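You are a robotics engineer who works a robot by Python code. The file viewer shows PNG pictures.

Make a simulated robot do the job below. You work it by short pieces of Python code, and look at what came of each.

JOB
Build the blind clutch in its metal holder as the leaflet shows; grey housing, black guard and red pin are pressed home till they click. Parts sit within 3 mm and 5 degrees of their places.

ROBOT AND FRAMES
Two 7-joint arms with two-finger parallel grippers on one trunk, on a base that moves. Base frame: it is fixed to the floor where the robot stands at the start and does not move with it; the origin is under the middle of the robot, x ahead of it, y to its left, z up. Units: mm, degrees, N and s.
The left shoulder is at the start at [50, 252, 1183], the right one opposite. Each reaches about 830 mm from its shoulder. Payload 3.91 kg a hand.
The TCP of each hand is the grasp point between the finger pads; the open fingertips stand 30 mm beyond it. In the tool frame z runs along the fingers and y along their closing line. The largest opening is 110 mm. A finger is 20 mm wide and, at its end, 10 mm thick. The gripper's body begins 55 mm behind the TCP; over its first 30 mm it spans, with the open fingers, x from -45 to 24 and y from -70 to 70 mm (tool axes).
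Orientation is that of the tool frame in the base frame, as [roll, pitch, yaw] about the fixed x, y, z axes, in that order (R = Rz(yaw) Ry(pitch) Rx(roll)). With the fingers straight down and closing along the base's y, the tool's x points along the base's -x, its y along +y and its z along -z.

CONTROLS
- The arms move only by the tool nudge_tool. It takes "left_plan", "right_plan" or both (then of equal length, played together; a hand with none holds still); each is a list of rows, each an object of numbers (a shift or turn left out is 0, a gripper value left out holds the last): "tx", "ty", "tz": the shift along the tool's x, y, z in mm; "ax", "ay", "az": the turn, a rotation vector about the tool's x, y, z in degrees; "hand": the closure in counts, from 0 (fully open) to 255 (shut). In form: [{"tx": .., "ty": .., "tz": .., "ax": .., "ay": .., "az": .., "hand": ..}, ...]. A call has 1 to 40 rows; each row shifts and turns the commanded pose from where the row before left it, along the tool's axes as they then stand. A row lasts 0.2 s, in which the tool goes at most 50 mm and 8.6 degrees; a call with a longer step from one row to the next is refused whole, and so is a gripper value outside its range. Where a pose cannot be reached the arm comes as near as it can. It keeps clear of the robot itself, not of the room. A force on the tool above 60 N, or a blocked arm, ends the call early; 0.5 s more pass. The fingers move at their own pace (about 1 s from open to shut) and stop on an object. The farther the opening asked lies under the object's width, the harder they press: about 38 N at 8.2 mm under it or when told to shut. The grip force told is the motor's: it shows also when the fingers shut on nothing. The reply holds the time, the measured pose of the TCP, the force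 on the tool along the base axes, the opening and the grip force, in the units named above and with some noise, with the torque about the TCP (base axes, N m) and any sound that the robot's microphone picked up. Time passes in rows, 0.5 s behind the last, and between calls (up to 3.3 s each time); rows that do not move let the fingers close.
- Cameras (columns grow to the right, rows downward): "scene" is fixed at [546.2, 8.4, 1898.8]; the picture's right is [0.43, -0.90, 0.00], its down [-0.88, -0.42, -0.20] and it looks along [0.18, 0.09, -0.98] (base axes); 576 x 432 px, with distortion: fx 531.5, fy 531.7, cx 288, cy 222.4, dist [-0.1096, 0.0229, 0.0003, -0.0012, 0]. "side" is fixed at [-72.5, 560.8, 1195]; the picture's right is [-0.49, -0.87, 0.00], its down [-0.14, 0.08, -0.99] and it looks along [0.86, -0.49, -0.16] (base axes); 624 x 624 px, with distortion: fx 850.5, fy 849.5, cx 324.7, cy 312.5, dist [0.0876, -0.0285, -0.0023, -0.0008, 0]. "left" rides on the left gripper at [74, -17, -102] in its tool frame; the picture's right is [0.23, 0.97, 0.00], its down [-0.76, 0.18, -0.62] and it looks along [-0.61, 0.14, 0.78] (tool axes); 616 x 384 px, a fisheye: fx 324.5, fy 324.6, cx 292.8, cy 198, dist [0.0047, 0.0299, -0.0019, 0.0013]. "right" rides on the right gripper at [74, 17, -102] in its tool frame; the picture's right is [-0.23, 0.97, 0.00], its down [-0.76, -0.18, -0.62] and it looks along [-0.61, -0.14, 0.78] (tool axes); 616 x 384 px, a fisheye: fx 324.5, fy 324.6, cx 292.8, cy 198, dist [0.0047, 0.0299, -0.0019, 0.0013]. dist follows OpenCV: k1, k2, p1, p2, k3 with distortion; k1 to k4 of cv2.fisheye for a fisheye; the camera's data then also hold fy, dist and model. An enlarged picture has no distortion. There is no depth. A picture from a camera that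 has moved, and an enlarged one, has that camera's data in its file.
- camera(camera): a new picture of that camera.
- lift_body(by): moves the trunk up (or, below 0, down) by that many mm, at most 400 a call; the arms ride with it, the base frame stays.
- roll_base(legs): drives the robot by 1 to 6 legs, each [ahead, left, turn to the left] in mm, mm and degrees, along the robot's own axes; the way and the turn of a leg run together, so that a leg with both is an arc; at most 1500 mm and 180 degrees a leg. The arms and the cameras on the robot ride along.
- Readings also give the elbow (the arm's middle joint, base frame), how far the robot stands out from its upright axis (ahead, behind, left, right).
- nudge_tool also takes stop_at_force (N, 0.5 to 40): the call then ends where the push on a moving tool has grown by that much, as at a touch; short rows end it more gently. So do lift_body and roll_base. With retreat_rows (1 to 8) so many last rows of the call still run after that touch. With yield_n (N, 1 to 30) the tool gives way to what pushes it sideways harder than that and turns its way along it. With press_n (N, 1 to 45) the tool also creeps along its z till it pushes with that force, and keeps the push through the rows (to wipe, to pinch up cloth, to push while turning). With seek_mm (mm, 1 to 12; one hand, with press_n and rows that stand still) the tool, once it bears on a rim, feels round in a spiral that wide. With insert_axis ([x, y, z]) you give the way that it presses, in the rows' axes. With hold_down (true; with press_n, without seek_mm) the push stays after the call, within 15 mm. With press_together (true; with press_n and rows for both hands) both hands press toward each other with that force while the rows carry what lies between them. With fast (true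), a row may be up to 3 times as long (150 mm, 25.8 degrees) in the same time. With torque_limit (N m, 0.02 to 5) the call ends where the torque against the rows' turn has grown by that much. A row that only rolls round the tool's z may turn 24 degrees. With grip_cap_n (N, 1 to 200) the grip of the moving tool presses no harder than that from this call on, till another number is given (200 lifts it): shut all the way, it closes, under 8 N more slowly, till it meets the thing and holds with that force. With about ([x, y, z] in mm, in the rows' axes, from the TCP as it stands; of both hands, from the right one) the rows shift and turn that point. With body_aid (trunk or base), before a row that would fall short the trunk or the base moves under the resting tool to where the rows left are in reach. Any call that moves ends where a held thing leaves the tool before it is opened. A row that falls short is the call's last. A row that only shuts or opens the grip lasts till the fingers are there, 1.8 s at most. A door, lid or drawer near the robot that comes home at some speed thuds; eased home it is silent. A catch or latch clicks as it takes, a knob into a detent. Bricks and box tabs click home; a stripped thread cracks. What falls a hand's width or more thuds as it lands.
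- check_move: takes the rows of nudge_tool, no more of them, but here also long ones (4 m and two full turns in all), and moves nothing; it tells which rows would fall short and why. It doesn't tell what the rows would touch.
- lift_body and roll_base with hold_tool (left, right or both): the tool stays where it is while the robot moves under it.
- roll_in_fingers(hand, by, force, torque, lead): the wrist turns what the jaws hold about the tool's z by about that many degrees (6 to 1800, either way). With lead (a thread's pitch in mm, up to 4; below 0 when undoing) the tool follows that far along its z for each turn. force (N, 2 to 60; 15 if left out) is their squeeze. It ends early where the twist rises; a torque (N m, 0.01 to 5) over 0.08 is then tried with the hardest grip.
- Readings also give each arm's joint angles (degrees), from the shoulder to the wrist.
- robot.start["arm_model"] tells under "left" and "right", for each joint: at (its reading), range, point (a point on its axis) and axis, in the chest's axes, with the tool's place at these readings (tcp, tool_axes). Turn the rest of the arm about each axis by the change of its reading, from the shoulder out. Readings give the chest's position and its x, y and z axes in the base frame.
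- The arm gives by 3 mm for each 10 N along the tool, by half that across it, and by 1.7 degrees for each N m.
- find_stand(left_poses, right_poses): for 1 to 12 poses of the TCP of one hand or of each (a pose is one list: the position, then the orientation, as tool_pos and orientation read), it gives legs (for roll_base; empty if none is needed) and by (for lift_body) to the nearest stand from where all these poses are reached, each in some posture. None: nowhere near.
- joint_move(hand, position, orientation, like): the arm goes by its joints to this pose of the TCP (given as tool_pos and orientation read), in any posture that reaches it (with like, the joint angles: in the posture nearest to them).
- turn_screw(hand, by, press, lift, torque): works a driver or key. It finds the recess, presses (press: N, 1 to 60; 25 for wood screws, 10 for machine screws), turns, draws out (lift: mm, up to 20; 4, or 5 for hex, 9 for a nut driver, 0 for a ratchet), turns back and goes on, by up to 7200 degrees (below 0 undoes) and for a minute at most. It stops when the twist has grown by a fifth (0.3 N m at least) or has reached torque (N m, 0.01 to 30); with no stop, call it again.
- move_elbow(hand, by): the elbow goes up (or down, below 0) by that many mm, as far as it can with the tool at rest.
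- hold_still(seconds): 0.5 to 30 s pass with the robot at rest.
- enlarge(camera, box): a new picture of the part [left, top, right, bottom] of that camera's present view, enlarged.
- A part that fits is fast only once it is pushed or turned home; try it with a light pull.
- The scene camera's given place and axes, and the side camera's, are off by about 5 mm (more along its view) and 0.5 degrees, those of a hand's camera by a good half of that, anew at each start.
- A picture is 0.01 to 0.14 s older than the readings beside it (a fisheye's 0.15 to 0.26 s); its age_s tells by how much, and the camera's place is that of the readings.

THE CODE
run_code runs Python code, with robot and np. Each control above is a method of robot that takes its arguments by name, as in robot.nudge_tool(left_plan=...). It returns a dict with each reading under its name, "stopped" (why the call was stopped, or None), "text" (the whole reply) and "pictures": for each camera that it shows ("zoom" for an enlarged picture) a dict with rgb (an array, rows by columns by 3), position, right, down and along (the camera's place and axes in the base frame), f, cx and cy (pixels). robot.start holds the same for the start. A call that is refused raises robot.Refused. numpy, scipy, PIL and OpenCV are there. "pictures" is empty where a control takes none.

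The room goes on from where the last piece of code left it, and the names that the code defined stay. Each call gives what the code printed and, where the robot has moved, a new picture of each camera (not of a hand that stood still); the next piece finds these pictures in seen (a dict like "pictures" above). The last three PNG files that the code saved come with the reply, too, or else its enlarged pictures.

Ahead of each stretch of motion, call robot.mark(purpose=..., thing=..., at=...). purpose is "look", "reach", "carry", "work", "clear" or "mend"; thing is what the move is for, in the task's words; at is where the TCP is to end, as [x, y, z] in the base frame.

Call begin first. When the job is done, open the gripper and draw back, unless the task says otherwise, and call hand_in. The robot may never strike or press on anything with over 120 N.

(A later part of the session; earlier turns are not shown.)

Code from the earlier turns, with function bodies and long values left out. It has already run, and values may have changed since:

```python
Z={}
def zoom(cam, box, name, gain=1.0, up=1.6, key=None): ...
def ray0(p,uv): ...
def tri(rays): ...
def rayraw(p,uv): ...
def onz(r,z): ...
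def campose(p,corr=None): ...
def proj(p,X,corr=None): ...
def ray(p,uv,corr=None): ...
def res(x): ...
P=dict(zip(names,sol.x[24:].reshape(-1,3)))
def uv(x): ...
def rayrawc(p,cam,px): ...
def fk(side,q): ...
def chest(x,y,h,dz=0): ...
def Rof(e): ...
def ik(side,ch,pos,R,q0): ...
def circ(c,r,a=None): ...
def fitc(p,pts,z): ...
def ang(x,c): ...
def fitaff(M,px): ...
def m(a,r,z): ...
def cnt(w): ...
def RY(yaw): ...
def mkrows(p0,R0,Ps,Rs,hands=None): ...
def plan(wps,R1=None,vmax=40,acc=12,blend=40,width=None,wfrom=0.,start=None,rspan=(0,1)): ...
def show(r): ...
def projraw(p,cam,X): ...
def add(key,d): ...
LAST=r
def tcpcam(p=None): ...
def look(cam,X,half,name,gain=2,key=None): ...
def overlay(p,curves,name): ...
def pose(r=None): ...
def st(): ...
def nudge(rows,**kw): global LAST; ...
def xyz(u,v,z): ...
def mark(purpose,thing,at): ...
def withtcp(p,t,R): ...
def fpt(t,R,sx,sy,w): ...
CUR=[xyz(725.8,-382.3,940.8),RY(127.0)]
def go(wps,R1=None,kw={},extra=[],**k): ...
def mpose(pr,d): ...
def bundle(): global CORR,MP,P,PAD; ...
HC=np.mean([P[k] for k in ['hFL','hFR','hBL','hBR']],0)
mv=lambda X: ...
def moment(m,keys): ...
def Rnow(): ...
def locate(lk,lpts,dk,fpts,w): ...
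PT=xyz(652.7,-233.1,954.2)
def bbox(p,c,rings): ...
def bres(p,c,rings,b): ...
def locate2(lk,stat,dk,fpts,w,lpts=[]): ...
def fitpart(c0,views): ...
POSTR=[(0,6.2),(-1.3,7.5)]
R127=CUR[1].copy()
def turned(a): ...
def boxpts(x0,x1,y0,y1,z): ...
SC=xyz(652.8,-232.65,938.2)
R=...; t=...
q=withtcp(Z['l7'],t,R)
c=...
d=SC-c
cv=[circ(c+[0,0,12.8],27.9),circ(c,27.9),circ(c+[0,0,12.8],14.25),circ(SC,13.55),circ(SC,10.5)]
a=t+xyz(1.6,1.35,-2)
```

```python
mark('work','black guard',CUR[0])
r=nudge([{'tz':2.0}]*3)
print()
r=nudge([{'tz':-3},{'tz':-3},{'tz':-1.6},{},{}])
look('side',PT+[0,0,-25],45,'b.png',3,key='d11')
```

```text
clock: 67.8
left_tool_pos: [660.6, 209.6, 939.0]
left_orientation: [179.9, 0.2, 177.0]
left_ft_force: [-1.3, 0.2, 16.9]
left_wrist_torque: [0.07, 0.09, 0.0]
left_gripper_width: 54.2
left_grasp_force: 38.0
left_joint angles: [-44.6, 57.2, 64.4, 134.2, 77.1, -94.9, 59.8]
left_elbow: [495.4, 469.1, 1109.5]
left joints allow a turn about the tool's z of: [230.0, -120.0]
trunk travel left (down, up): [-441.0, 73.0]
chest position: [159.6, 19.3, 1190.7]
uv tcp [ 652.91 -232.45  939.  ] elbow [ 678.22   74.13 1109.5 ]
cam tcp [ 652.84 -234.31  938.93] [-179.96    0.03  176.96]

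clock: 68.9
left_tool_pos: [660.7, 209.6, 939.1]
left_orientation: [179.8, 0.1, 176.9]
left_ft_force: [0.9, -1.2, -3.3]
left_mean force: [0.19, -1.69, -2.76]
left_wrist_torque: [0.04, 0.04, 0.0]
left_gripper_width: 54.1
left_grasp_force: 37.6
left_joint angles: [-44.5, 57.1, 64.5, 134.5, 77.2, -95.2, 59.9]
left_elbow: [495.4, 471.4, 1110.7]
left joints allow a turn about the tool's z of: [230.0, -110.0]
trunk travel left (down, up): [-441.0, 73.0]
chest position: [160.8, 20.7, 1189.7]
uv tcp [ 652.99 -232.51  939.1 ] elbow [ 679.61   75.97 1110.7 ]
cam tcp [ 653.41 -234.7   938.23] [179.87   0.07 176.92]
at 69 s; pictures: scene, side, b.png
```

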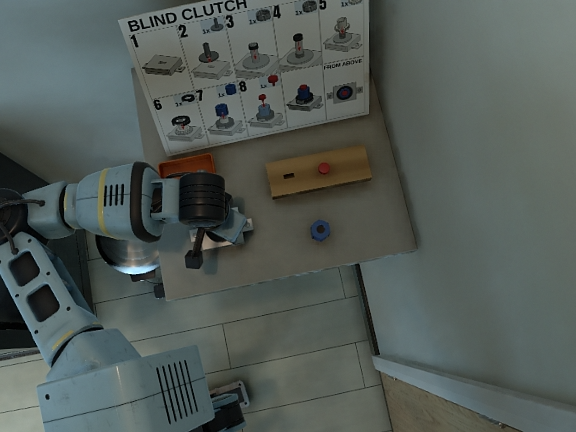

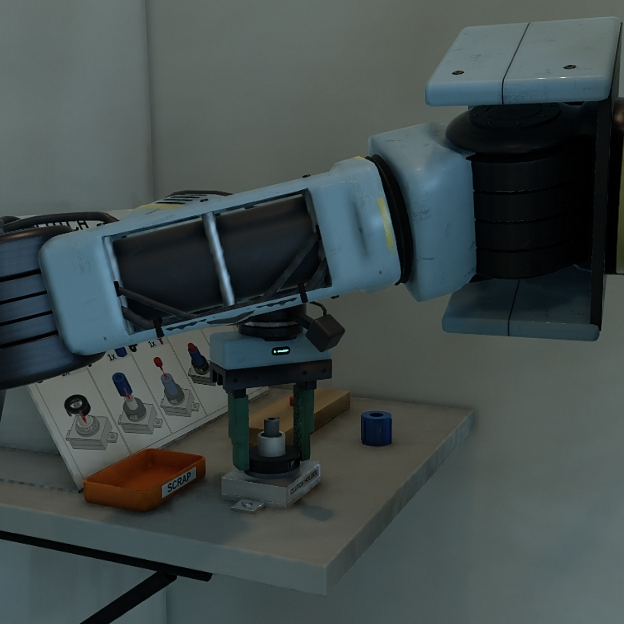

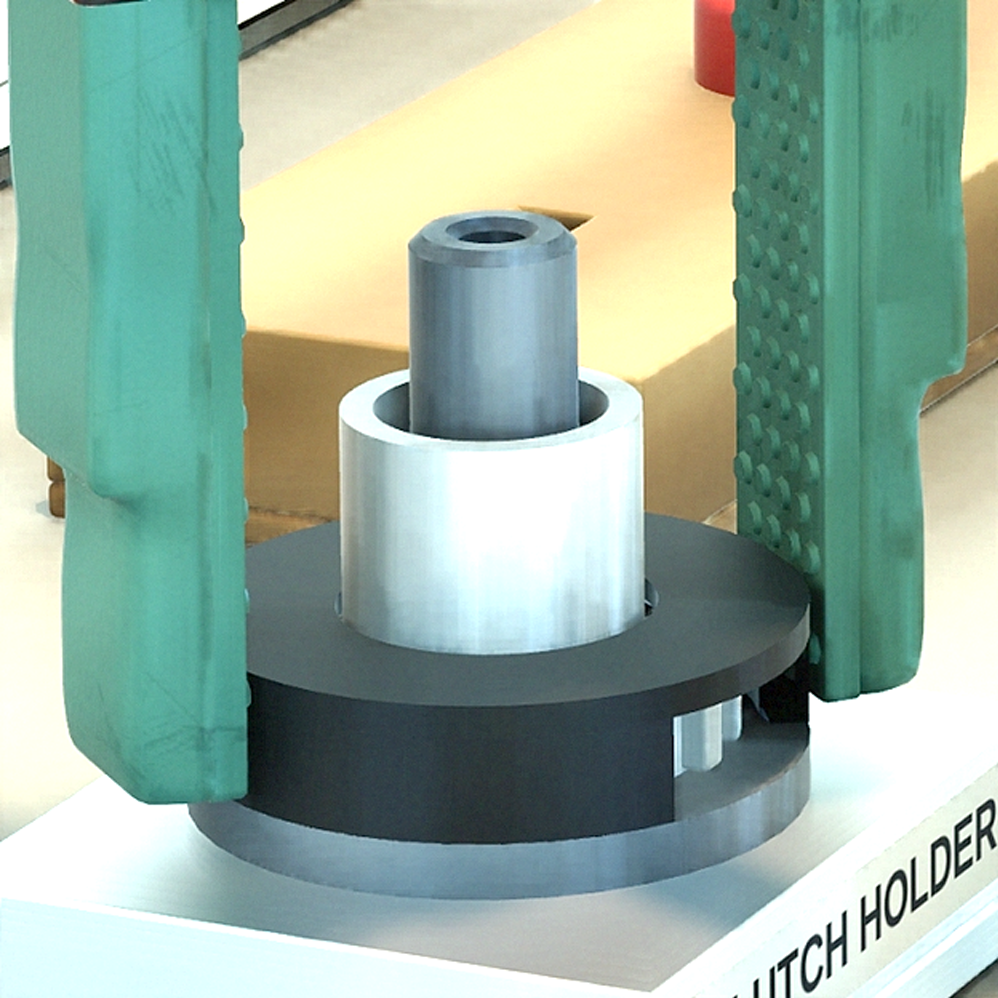

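```python
CUR[0]=xyz(652.9,-233.1,938.8)
mark('clear','black guard',CUR[0])
nudge([{'hand':cnt(68)}])
s=P['blue'];mark('reach','blue cap',np.r_[s[:2],923])
go([CUR[0]+[0,0,58],np.r_[s[:2],985],np.r_[s[:2],952]],turned(27.5),vmax=32,acc=10,blend=[24,30],rspan=(.2,.95),width=50,wfrom=.35)
look('left',s+[0,0,-8],95,'a.png',2.5,key='l9');look('side',s+[0,0,-3],45,'b.png',3,key='d12');look('side',PT+[0,0,-25],45,'c.png',3,key='d11');look('scene',HC+[0,0,30],28,None,1.5,key='s5')
```

```text
clock: 69.5
left_tool_pos: [660.5, 210.6, 939.7]
left_orientation: [179.8, 0.1, 176.9]
left_ft_force: [-0.5, 0.1, 0.2]
left_mean force: [-0.02, -0.38, -1.26]
left_wrist_torque: [0.0, -0.02, 0.01]
left_gripper_width: 68.1
left_grasp_force: 0.0
left_joint angles: [-44.5, 56.9, 64.8, 134.6, 77.3, -95.5, 59.8]
left_elbow: [495.6, 469.8, 1105.8]
left joints allow a turn about the tool's z of: [230.0, -110.0]
trunk travel left (down, up): [-441.0, 73.0]
chest position: [160.5, 20.9, 1189.8]
uv tcp [ 653.44 -231.59  939.7 ] elbow [ 678.8    74.57 1105.8 ]
cam tcp [ 652.52 -231.7   940.29] [179.82   0.02 177.11]
clock: 72.4
left_tool_pos: [741.3, 34.5, 954.5]
left_orientation: [179.9, 0.1, 154.9]
left_ft_force: [0.2, -0.7, 0.3]
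left_wrist_torque: [-0.01, -0.03, -0.01]
left_gripper_width: 49.9
left_grasp_force: 0.1
left_joint angles: [-47.2, 98.0, 60.5, 113.6, 88.9, -80.8, 54.9]
left_elbow: [659.8, 326.9, 1191.7]
left joints allow a turn about the tool's z of: [220.0, -110.0]
trunk travel left (down, up): [-441.0, 73.0]
chest position: [161.7, 19.1, 1188.9]
uv tcp [ 611.33 -420.71  954.5 ] elbow [ 723.19 -138.53 1191.7 ]
cam tcp [ 611.35 -420.67  953.74] [179.93   0.09 154.78]
aim [ 610.27 -419.78  952.  ] 12 rows
at 72 s; pictures: scene, left, side, a.png, b.png, c.png
```

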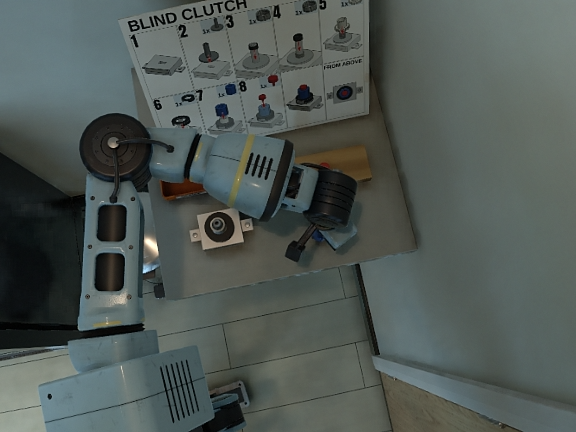

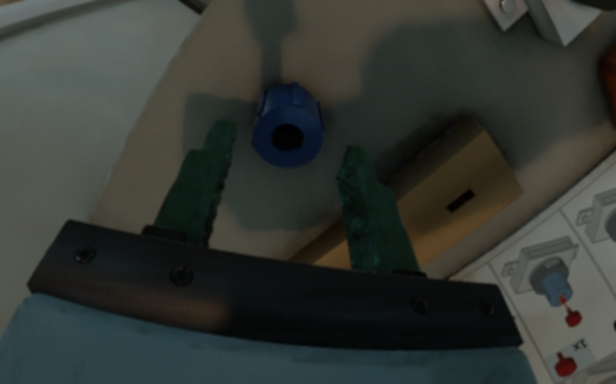

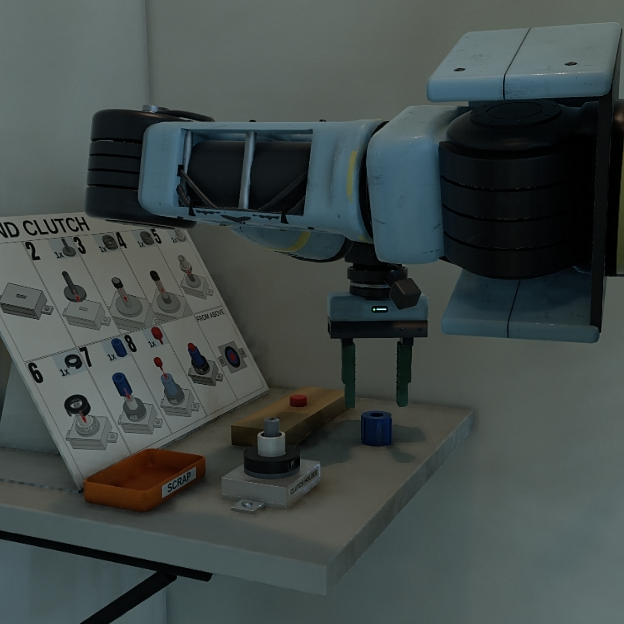

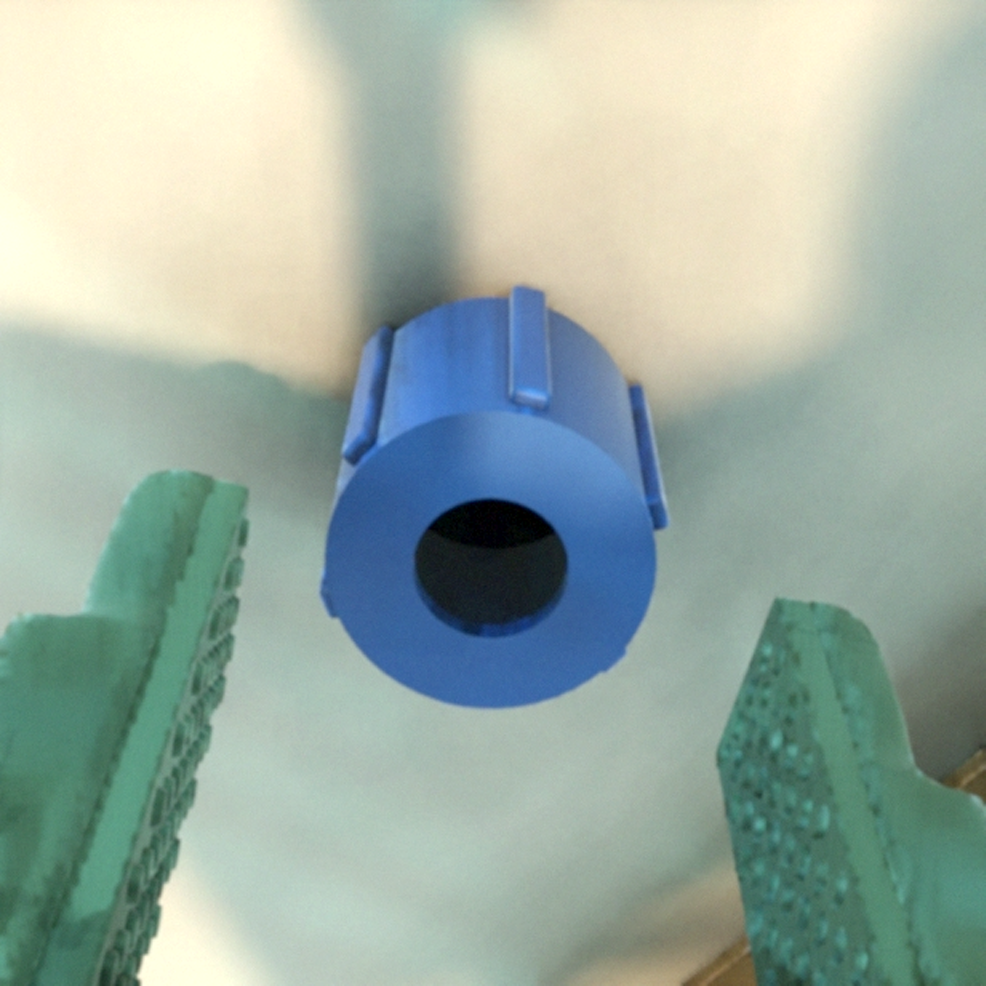

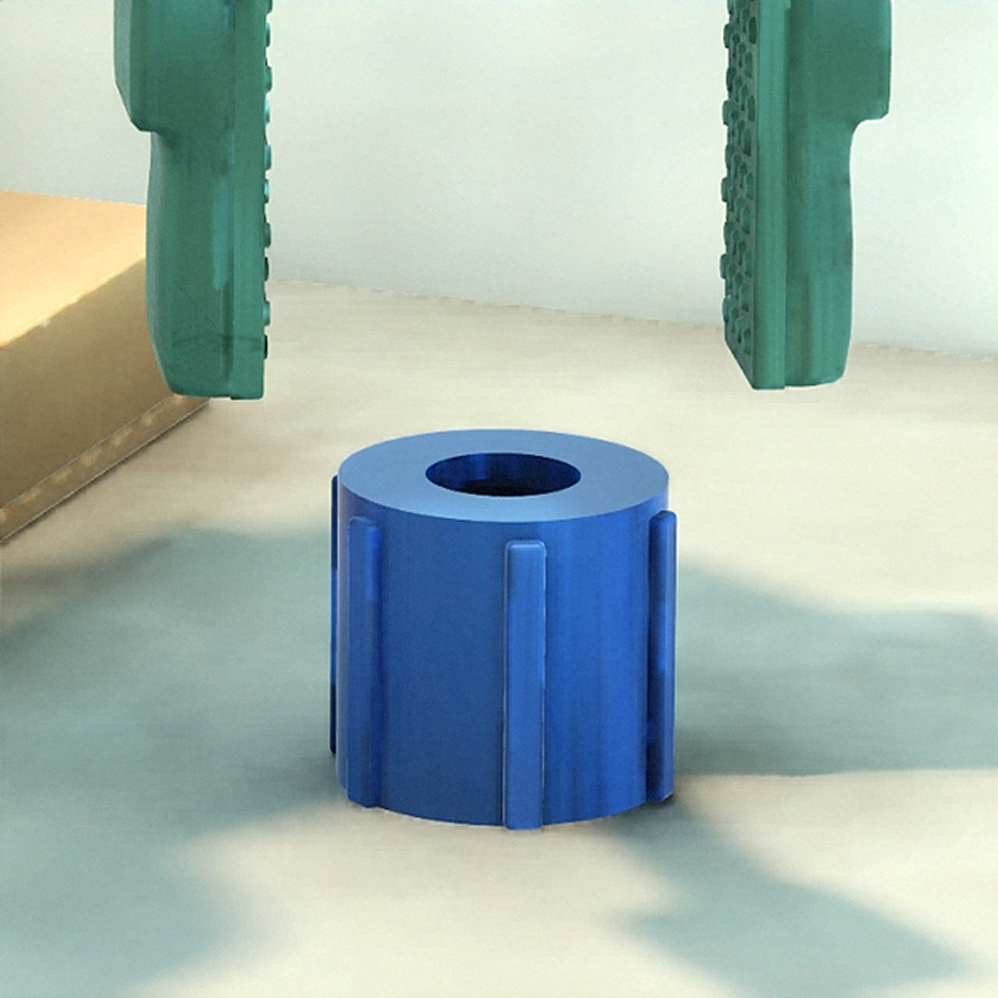

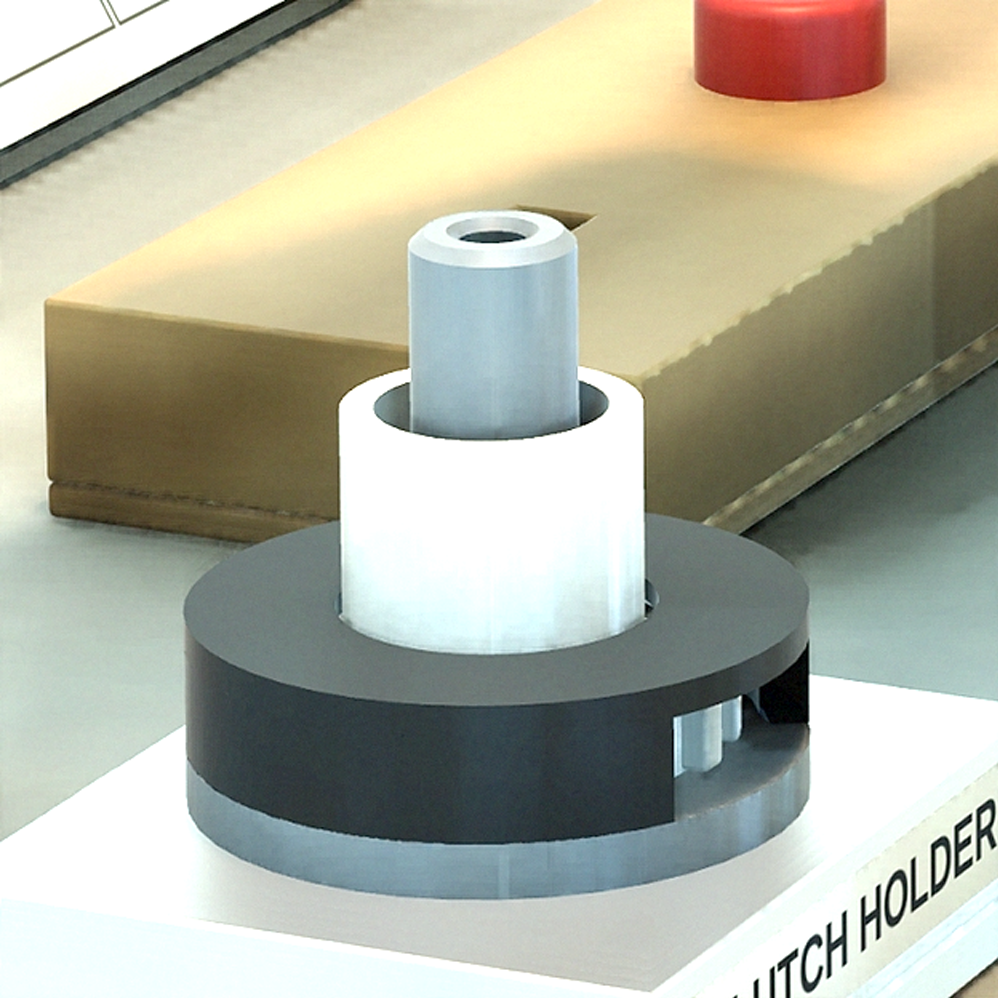

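```python
t,R=locate2('l9',[(P['blue'],[(0,17.4)],(325,411,657,708)),(P['blue'],[(0,8.2)],(414,498,568,638))],'d12',[((264,399),1,1),((753,389),1,-1),((724,339),-1,-1)],49.9)
assert np.hypot(*(t-P['blue'])[:2])<3.5
CUR[0]=t
go([np.r_[P['blue'][:2],923]],vmax=14,acc=7,extra=[{'hand':255}],kw=dict(grip_cap_n=24))
if 32<LAST['left_gripper_width']<37:
    mark('carry','blue cap',np.r_[PT[:2],963])
    h=xyz(652.75,-232.9,0)
    go([CUR[0]+[0,0,68],h+xyz(-12,-55,1006),h+[0,0,1006],h+[0,0,985.5]],R127,vmax=30,acc=7,blend=[35,25,8],rspan=(.15,.85))
    look('left',PT+[0,0,0],95,'a.png',2,key='l7');look('side',PT+[0,0,-5],50,'b.png',2.5,key='d10')
```

```text
tcp [ 611.08 -419.68  954.7 ] aim [ 610.27 -419.78  952.  ] res [ 0.88  0.35 -0.25  0.21 -0.44  0.06  1.2  -0.56 -1.7  -0.01  0.36  0.2   0.   -0.01 -1.22  0.97  0.87]
clock: 74.6
left_tool_pos: [742.0, 34.1, 920.8]
left_orientation: [179.9, 0.2, 154.9]
left_ft_force: [-0.1, 0.6, 0.4]
left_wrist_torque: [0.0, -0.01, 0.01]
left_gripper_width: 34.5
left_grasp_force: 22.2
left_joint angles: [-50.0, 99.1, 57.3, 112.6, 86.7, -75.3, 55.3]
left_elbow: [662.6, 321.9, 1188.1]
left joints allow a turn about the tool's z of: [220.0, -110.0]
trunk travel left (down, up): [-441.0, 73.0]
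chest position: [161.7, 19.1, 1188.9]
uv tcp [ 611.64 -421.45  920.8 ] elbow [ 722.4 -144.2 1188.1]
cam tcp [ 611.09 -420.85  922.22] [179.87   0.14 154.73]
aim [ 610.27 -419.78  923.  ] 6 rows
clock: 77.9
left_tool_pos: [659.3, 207.9, 983.4]
left_orientation: [179.9, -0.2, 127.4]
left_ft_force: [-0.2, 0.0, 0.0]
left_wrist_torque: [0.01, 0.01, -0.03]
left_gripper_width: 34.5
left_grasp_force: 22.0
left_joint angles: [-42.1, 58.0, 72.3, 135.7, 83.8, -103.2, 11.7]
left_elbow: [502.5, 465.9, 1109.1]
left joints allow a turn about the tool's z of: [180.0, -160.0]
trunk travel left (down, up): [-441.0, 73.0]
chest position: [161.7, 19.1, 1189.0]
uv tcp [ 650.85 -233.01  983.4 ] elbow [ 681.94   67.29 1109.1 ]
cam tcp [ 650.36 -233.56  983.66] [179.85  -0.38 127.49]
aim [ 652.75 -232.9   985.5 ] 14 rows
at 78 s; pictures: scene, left, side, a.png, b.png
```

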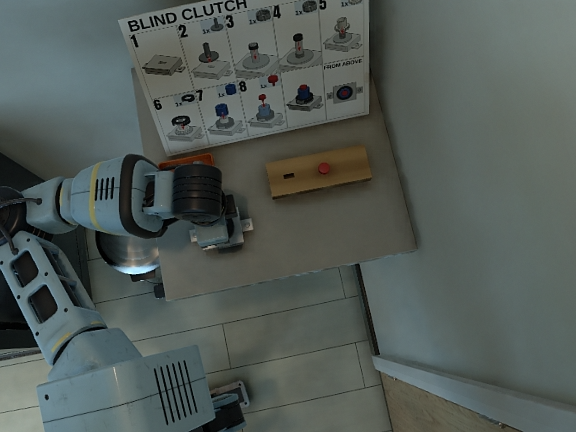

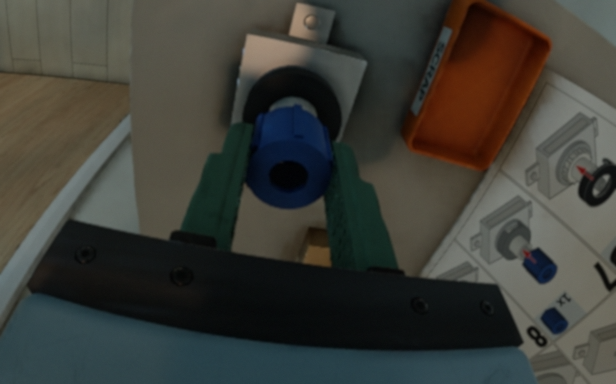

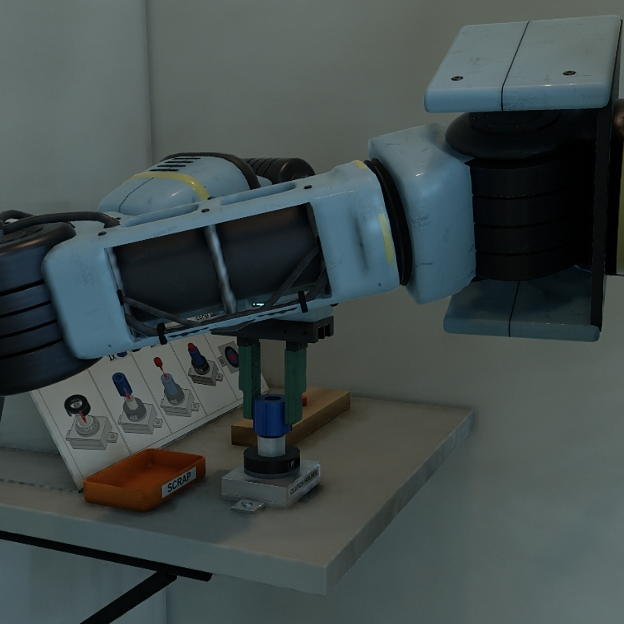

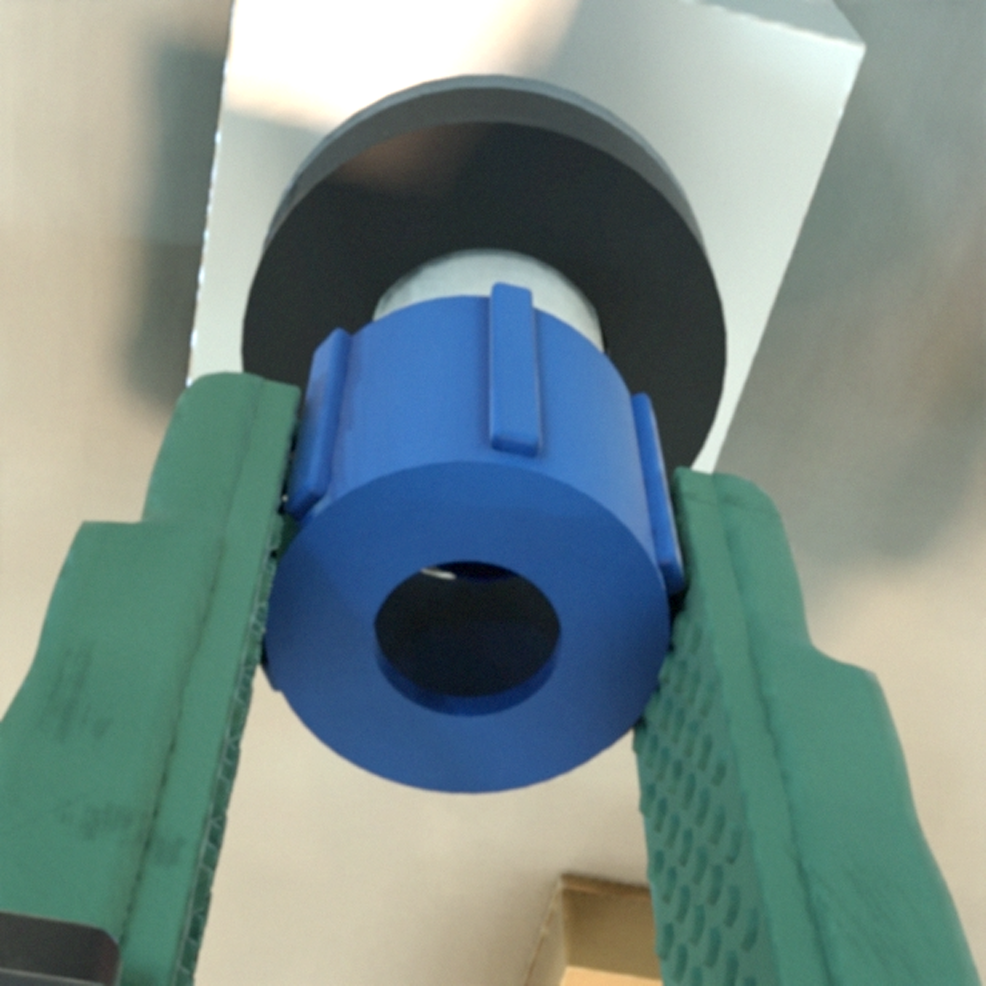

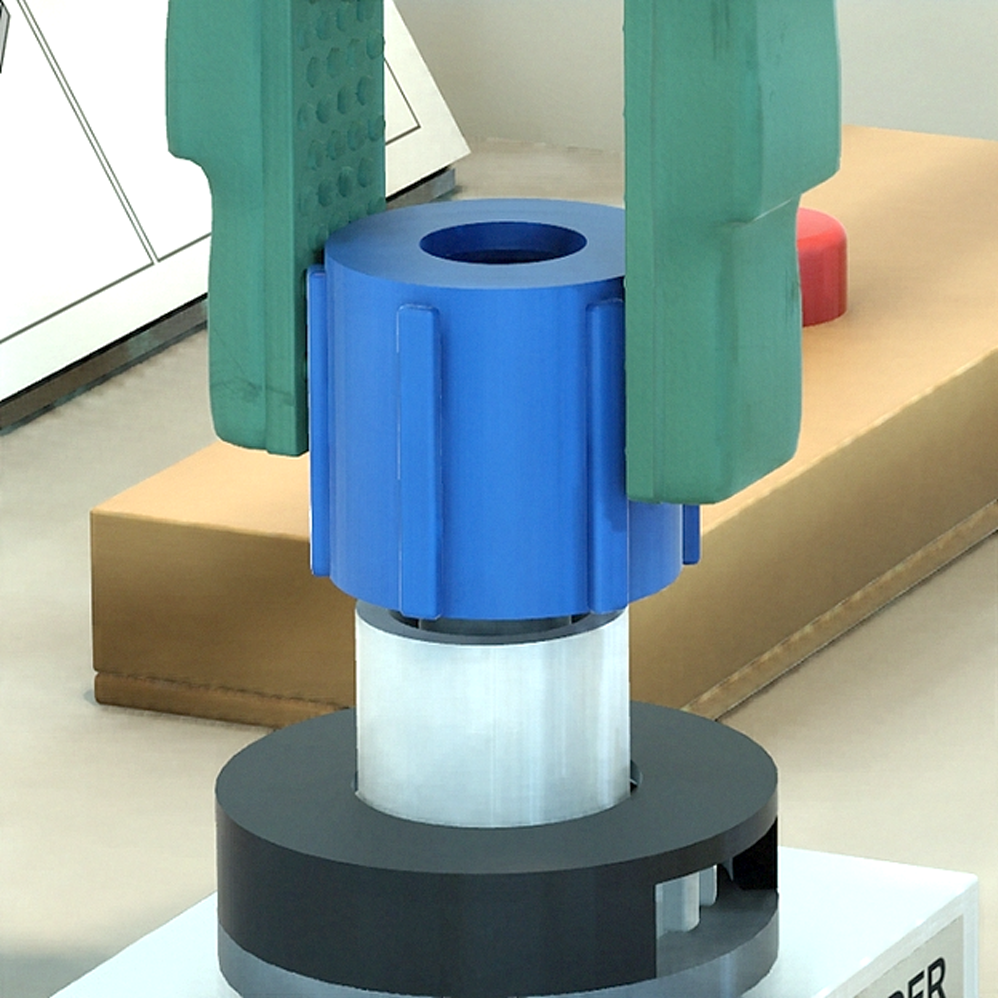

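```python
t,R=locate2('l7',[(PT,[(-34.1,27.9)],(242,120,727,None)),(PT,[(-52,28)],(None,74,None,None))],'d10',[((298,457),1,1),((629,499),1,-1)],34.5,[(P['hBL'],(865,46))])
q=withtcp(Z['l7'],t,R)
c=fitpart(t-[0,0,42],[(q,[(33.1,17.4)],(265,461,670,794)),(q,[(33.1,8.2)],(374,561,562,716)),(q,[(0,17.4)],(None,295,None,None)),(Z['d10'],[(33.1,17.4)],(324,198,None,289)),(Z['d10'],[(33.1,8.2)],(419,221,587,264)),(Z['d10'],[(0,17.4)],(330,None,682,621))])
d=xyz(652.75,-232.9,920.1)-c;print('offset',uv(d),'in hand',uv(c-t),'rib',ang(onz(ray(q,(516,448)),c[2]+31),c))
assert np.hypot(*d[:2])<2.5
CUR[0]=t
a=t+np.r_[d[:2],-1.0]
go([a,t+d-[0,0,1.3]],vmax=4,acc=2.3,blend=.3,kw=dict(stop_at_force=5))
look('left',PT+[0,0,-10],95,'a.png',2,key='l8');look('side',PT+[0,0,-20],45,'b.png',2.5,key='d11')
```

```text
tcp [ 651.04 -233.01  984.02] aim [ 652.75 -232.9   985.5 ] res [-0.83  1.18  1.05 -2.16  0.17  1.   -0.95 -0.47  0.71  0.29  0.27  0.73  0.74]
part [ 651.19 -232.71  942.28] res [ 1.81 -0.42 -0.01 -0.41 -0.24 -1.42  1.26 -0.29  1.19  1.57 -1.34  0.51  0.58 -0.53 -0.22  0.22  0.43  1.02 -0.27]
offset [  1.56  -0.19 -22.18] in hand [  0.15   0.3  -41.74] rib (np.float64(90.42896001539908), np.float64(17.84509510718349))
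clock: 79.6
left_tool_pos: [661.3, 208.5, 960.6]
left_orientation: [-179.9, -0.1, 127.4]
left_ft_force: [-1.2, -2.0, 1.6]
left_wrist_torque: [-0.07, 0.03, -0.05]
left_gripper_width: 34.5
left_grasp_force: 21.2
left_joint angles: [-42.7, 57.5, 68.3, 134.8, 80.5, -99.7, 10.5]
left_elbow: [499.8, 463.3, 1106.0]
left joints allow a turn about the tool's z of: [180.0, -160.0]
trunk travel left (down, up): [-441.0, 73.0]
chest position: [161.5, 19.0, 1189.0]
uv tcp [ 652.8  -233.74  960.6 ] elbow [ 678.22   66.85 1106.  ]
cam tcp [ 652.91 -234.83  961.36] [179.93  -0.28 127.26]
aim [ 652.6  -233.2   960.54] 8 rows
at 80 s; pictures: scene, left, side, a.png, b.png
```

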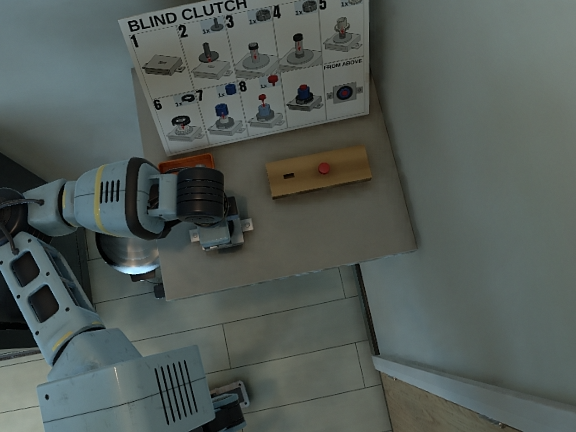

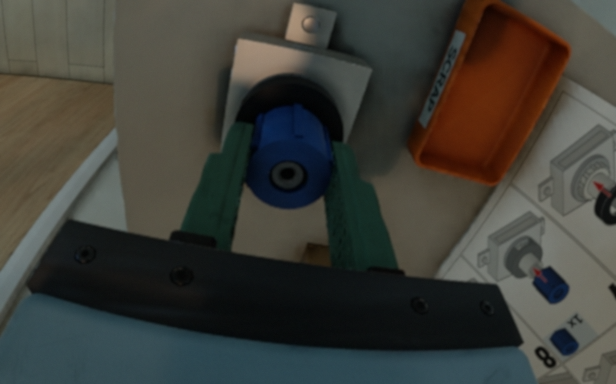

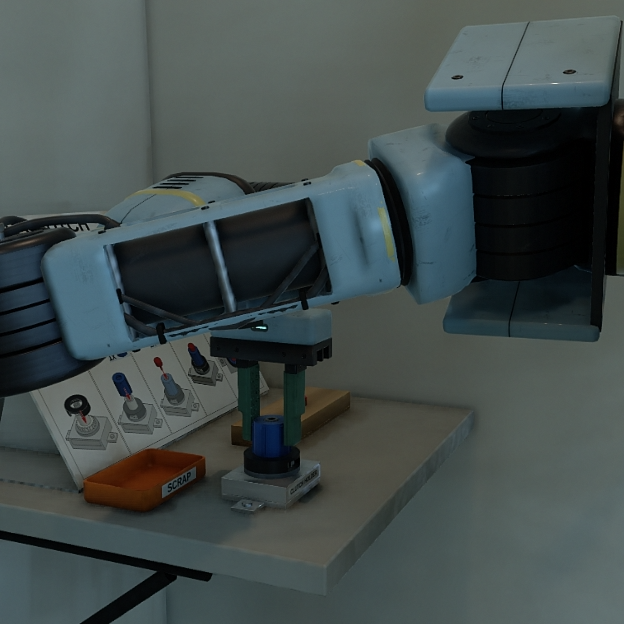

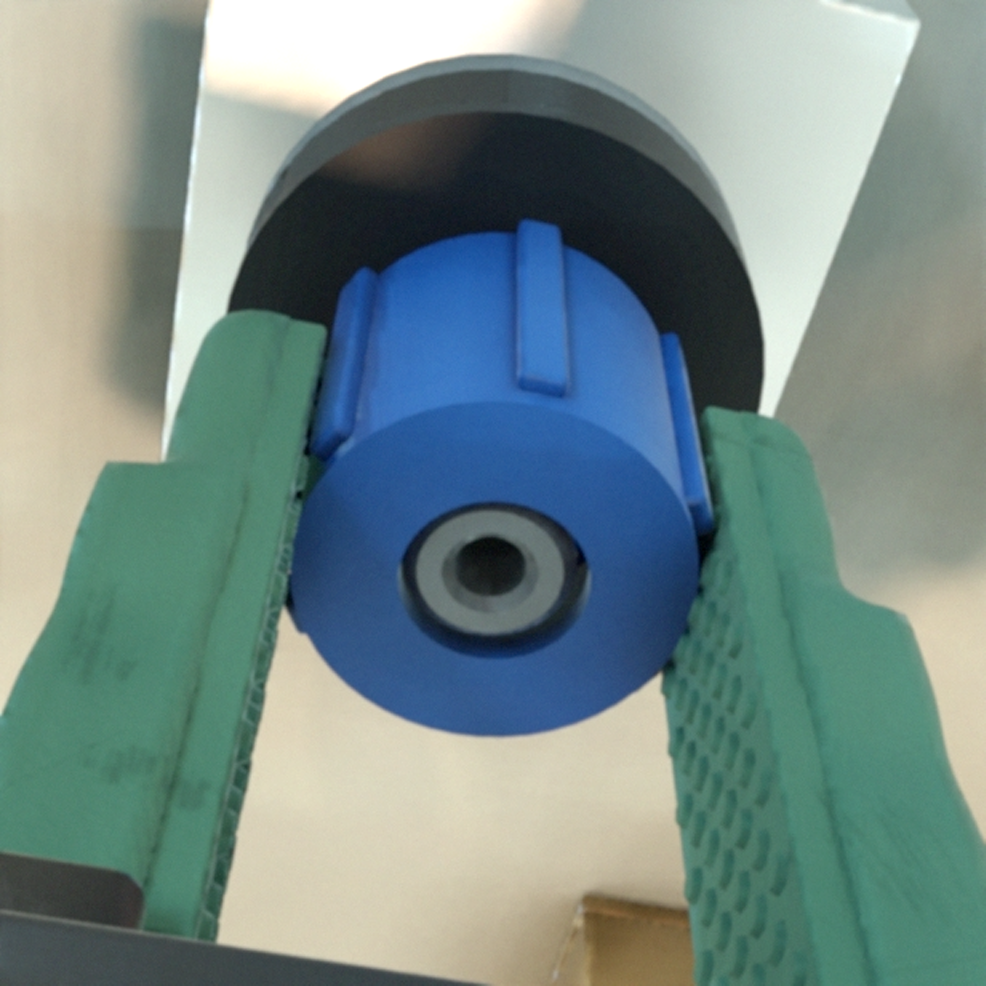

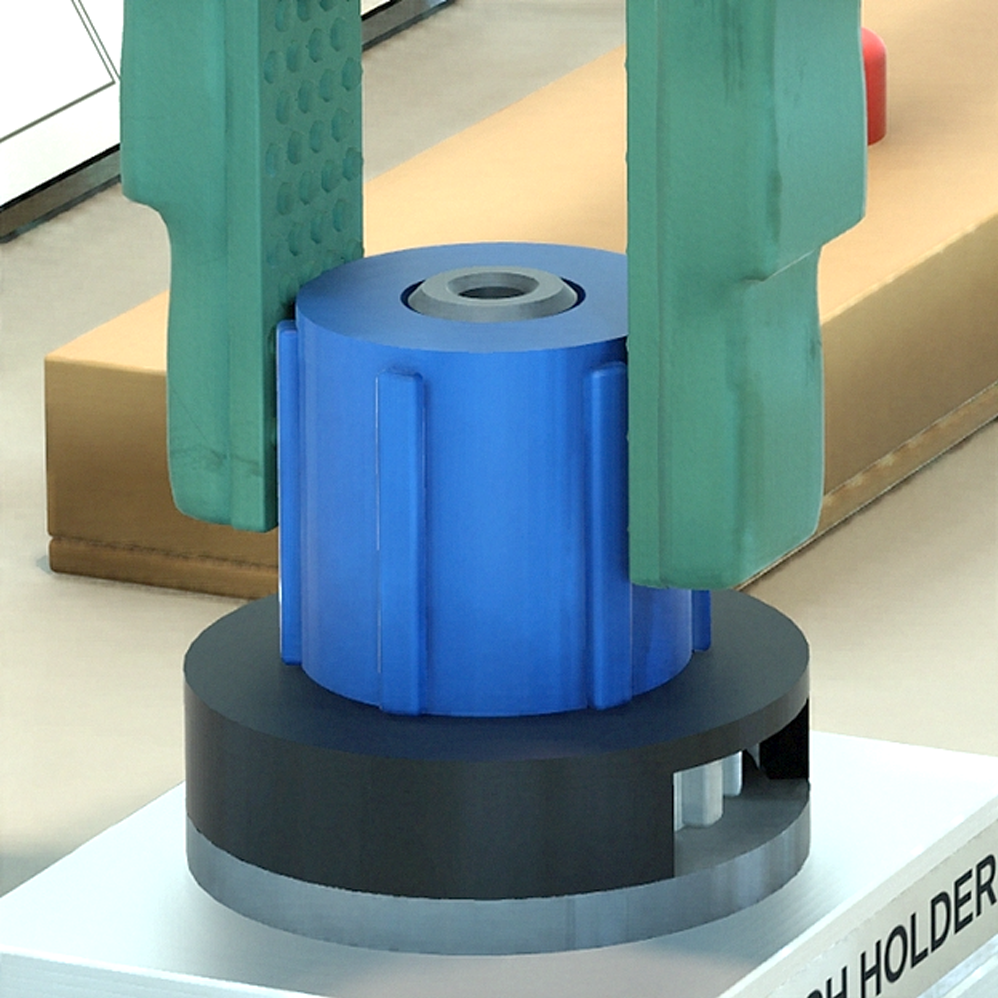

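```python
CUR[0]=xyz(652.8,-233.4,961.0)
mark('clear','blue cap',CUR[0])
nudge([{'hand':cnt(48)}])
s=P['red'];mark('reach','red pin',np.r_[s[:2],935.5])
go([xyz(652.8,-292,976),np.r_[s[:2],976],np.r_[s[:2],953]],vmax=34,acc=10,blend=[18,22],width=36,wfrom=.4)
look('left',s+[0,0,0],90,'a.png',2,key='l9');look('side',s+[0,0,5],40,'b.png',2.5,key='d12');look('side',PT+[0,0,-20],45,'c.png',2.5,key='d11')
```

```text
clock: 80.2
left_tool_pos: [663.2, 210.1, 959.5]
left_orientation: [-179.8, -0.1, 127.4]
left_ft_force: [0.2, 0.5, 0.7]
left_mean force: [-0.56, -0.84, 0.58]
left_wrist_torque: [0.04, 0.02, -0.03]
left_gripper_width: 48.6
left_grasp_force: 0.0
left_joint angles: [-42.7, 57.2, 68.2, 134.7, 80.4, -99.6, 10.1]
left_elbow: [498.5, 468.9, 1104.4]
left joints allow a turn about the tool's z of: [180.0, -160.0]
trunk travel left (down, up): [-441.0, 73.0]
chest position: [161.8, 19.3, 1189.0]
uv tcp [ 655.28 -233.62  959.5 ] elbow [ 680.57   72.1  1104.4 ]
cam tcp [ 654.98 -234.4   959.81] [-179.96   -0.14  127.36]
clock: 82.9
left_tool_pos: [853.4, 80.2, 953.0]
left_orientation: [-179.8, 0.0, 127.3]
left_ft_force: [-0.4, 0.0, 0.5]
left_wrist_torque: [-0.04, 0.0, 0.01]
left_gripper_width: 35.4
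left_grasp_force: 0.1
left_joint angles: [-45.0, 100.5, 56.4, 89.0, 94.5, -79.1, 4.2]
left_elbow: [663.9, 317.0, 1201.8]
left joints allow a turn about the tool's z of: [170.0, -160.0]
trunk travel left (down, up): [-441.0, 73.0]
chest position: [163.1, 19.1, 1189.0]
uv tcp [ 728.25 -452.08  953.  ] elbow [ 720.47 -148.89 1201.8 ]
cam tcp [ 727.1  -453.08  953.11] [-179.9    -0.2   127.25]
aim [ 726.42 -451.93  953.  ] 11 rows
at 83 s; pictures: scene, left, side, a.png, b.png, c.png
```

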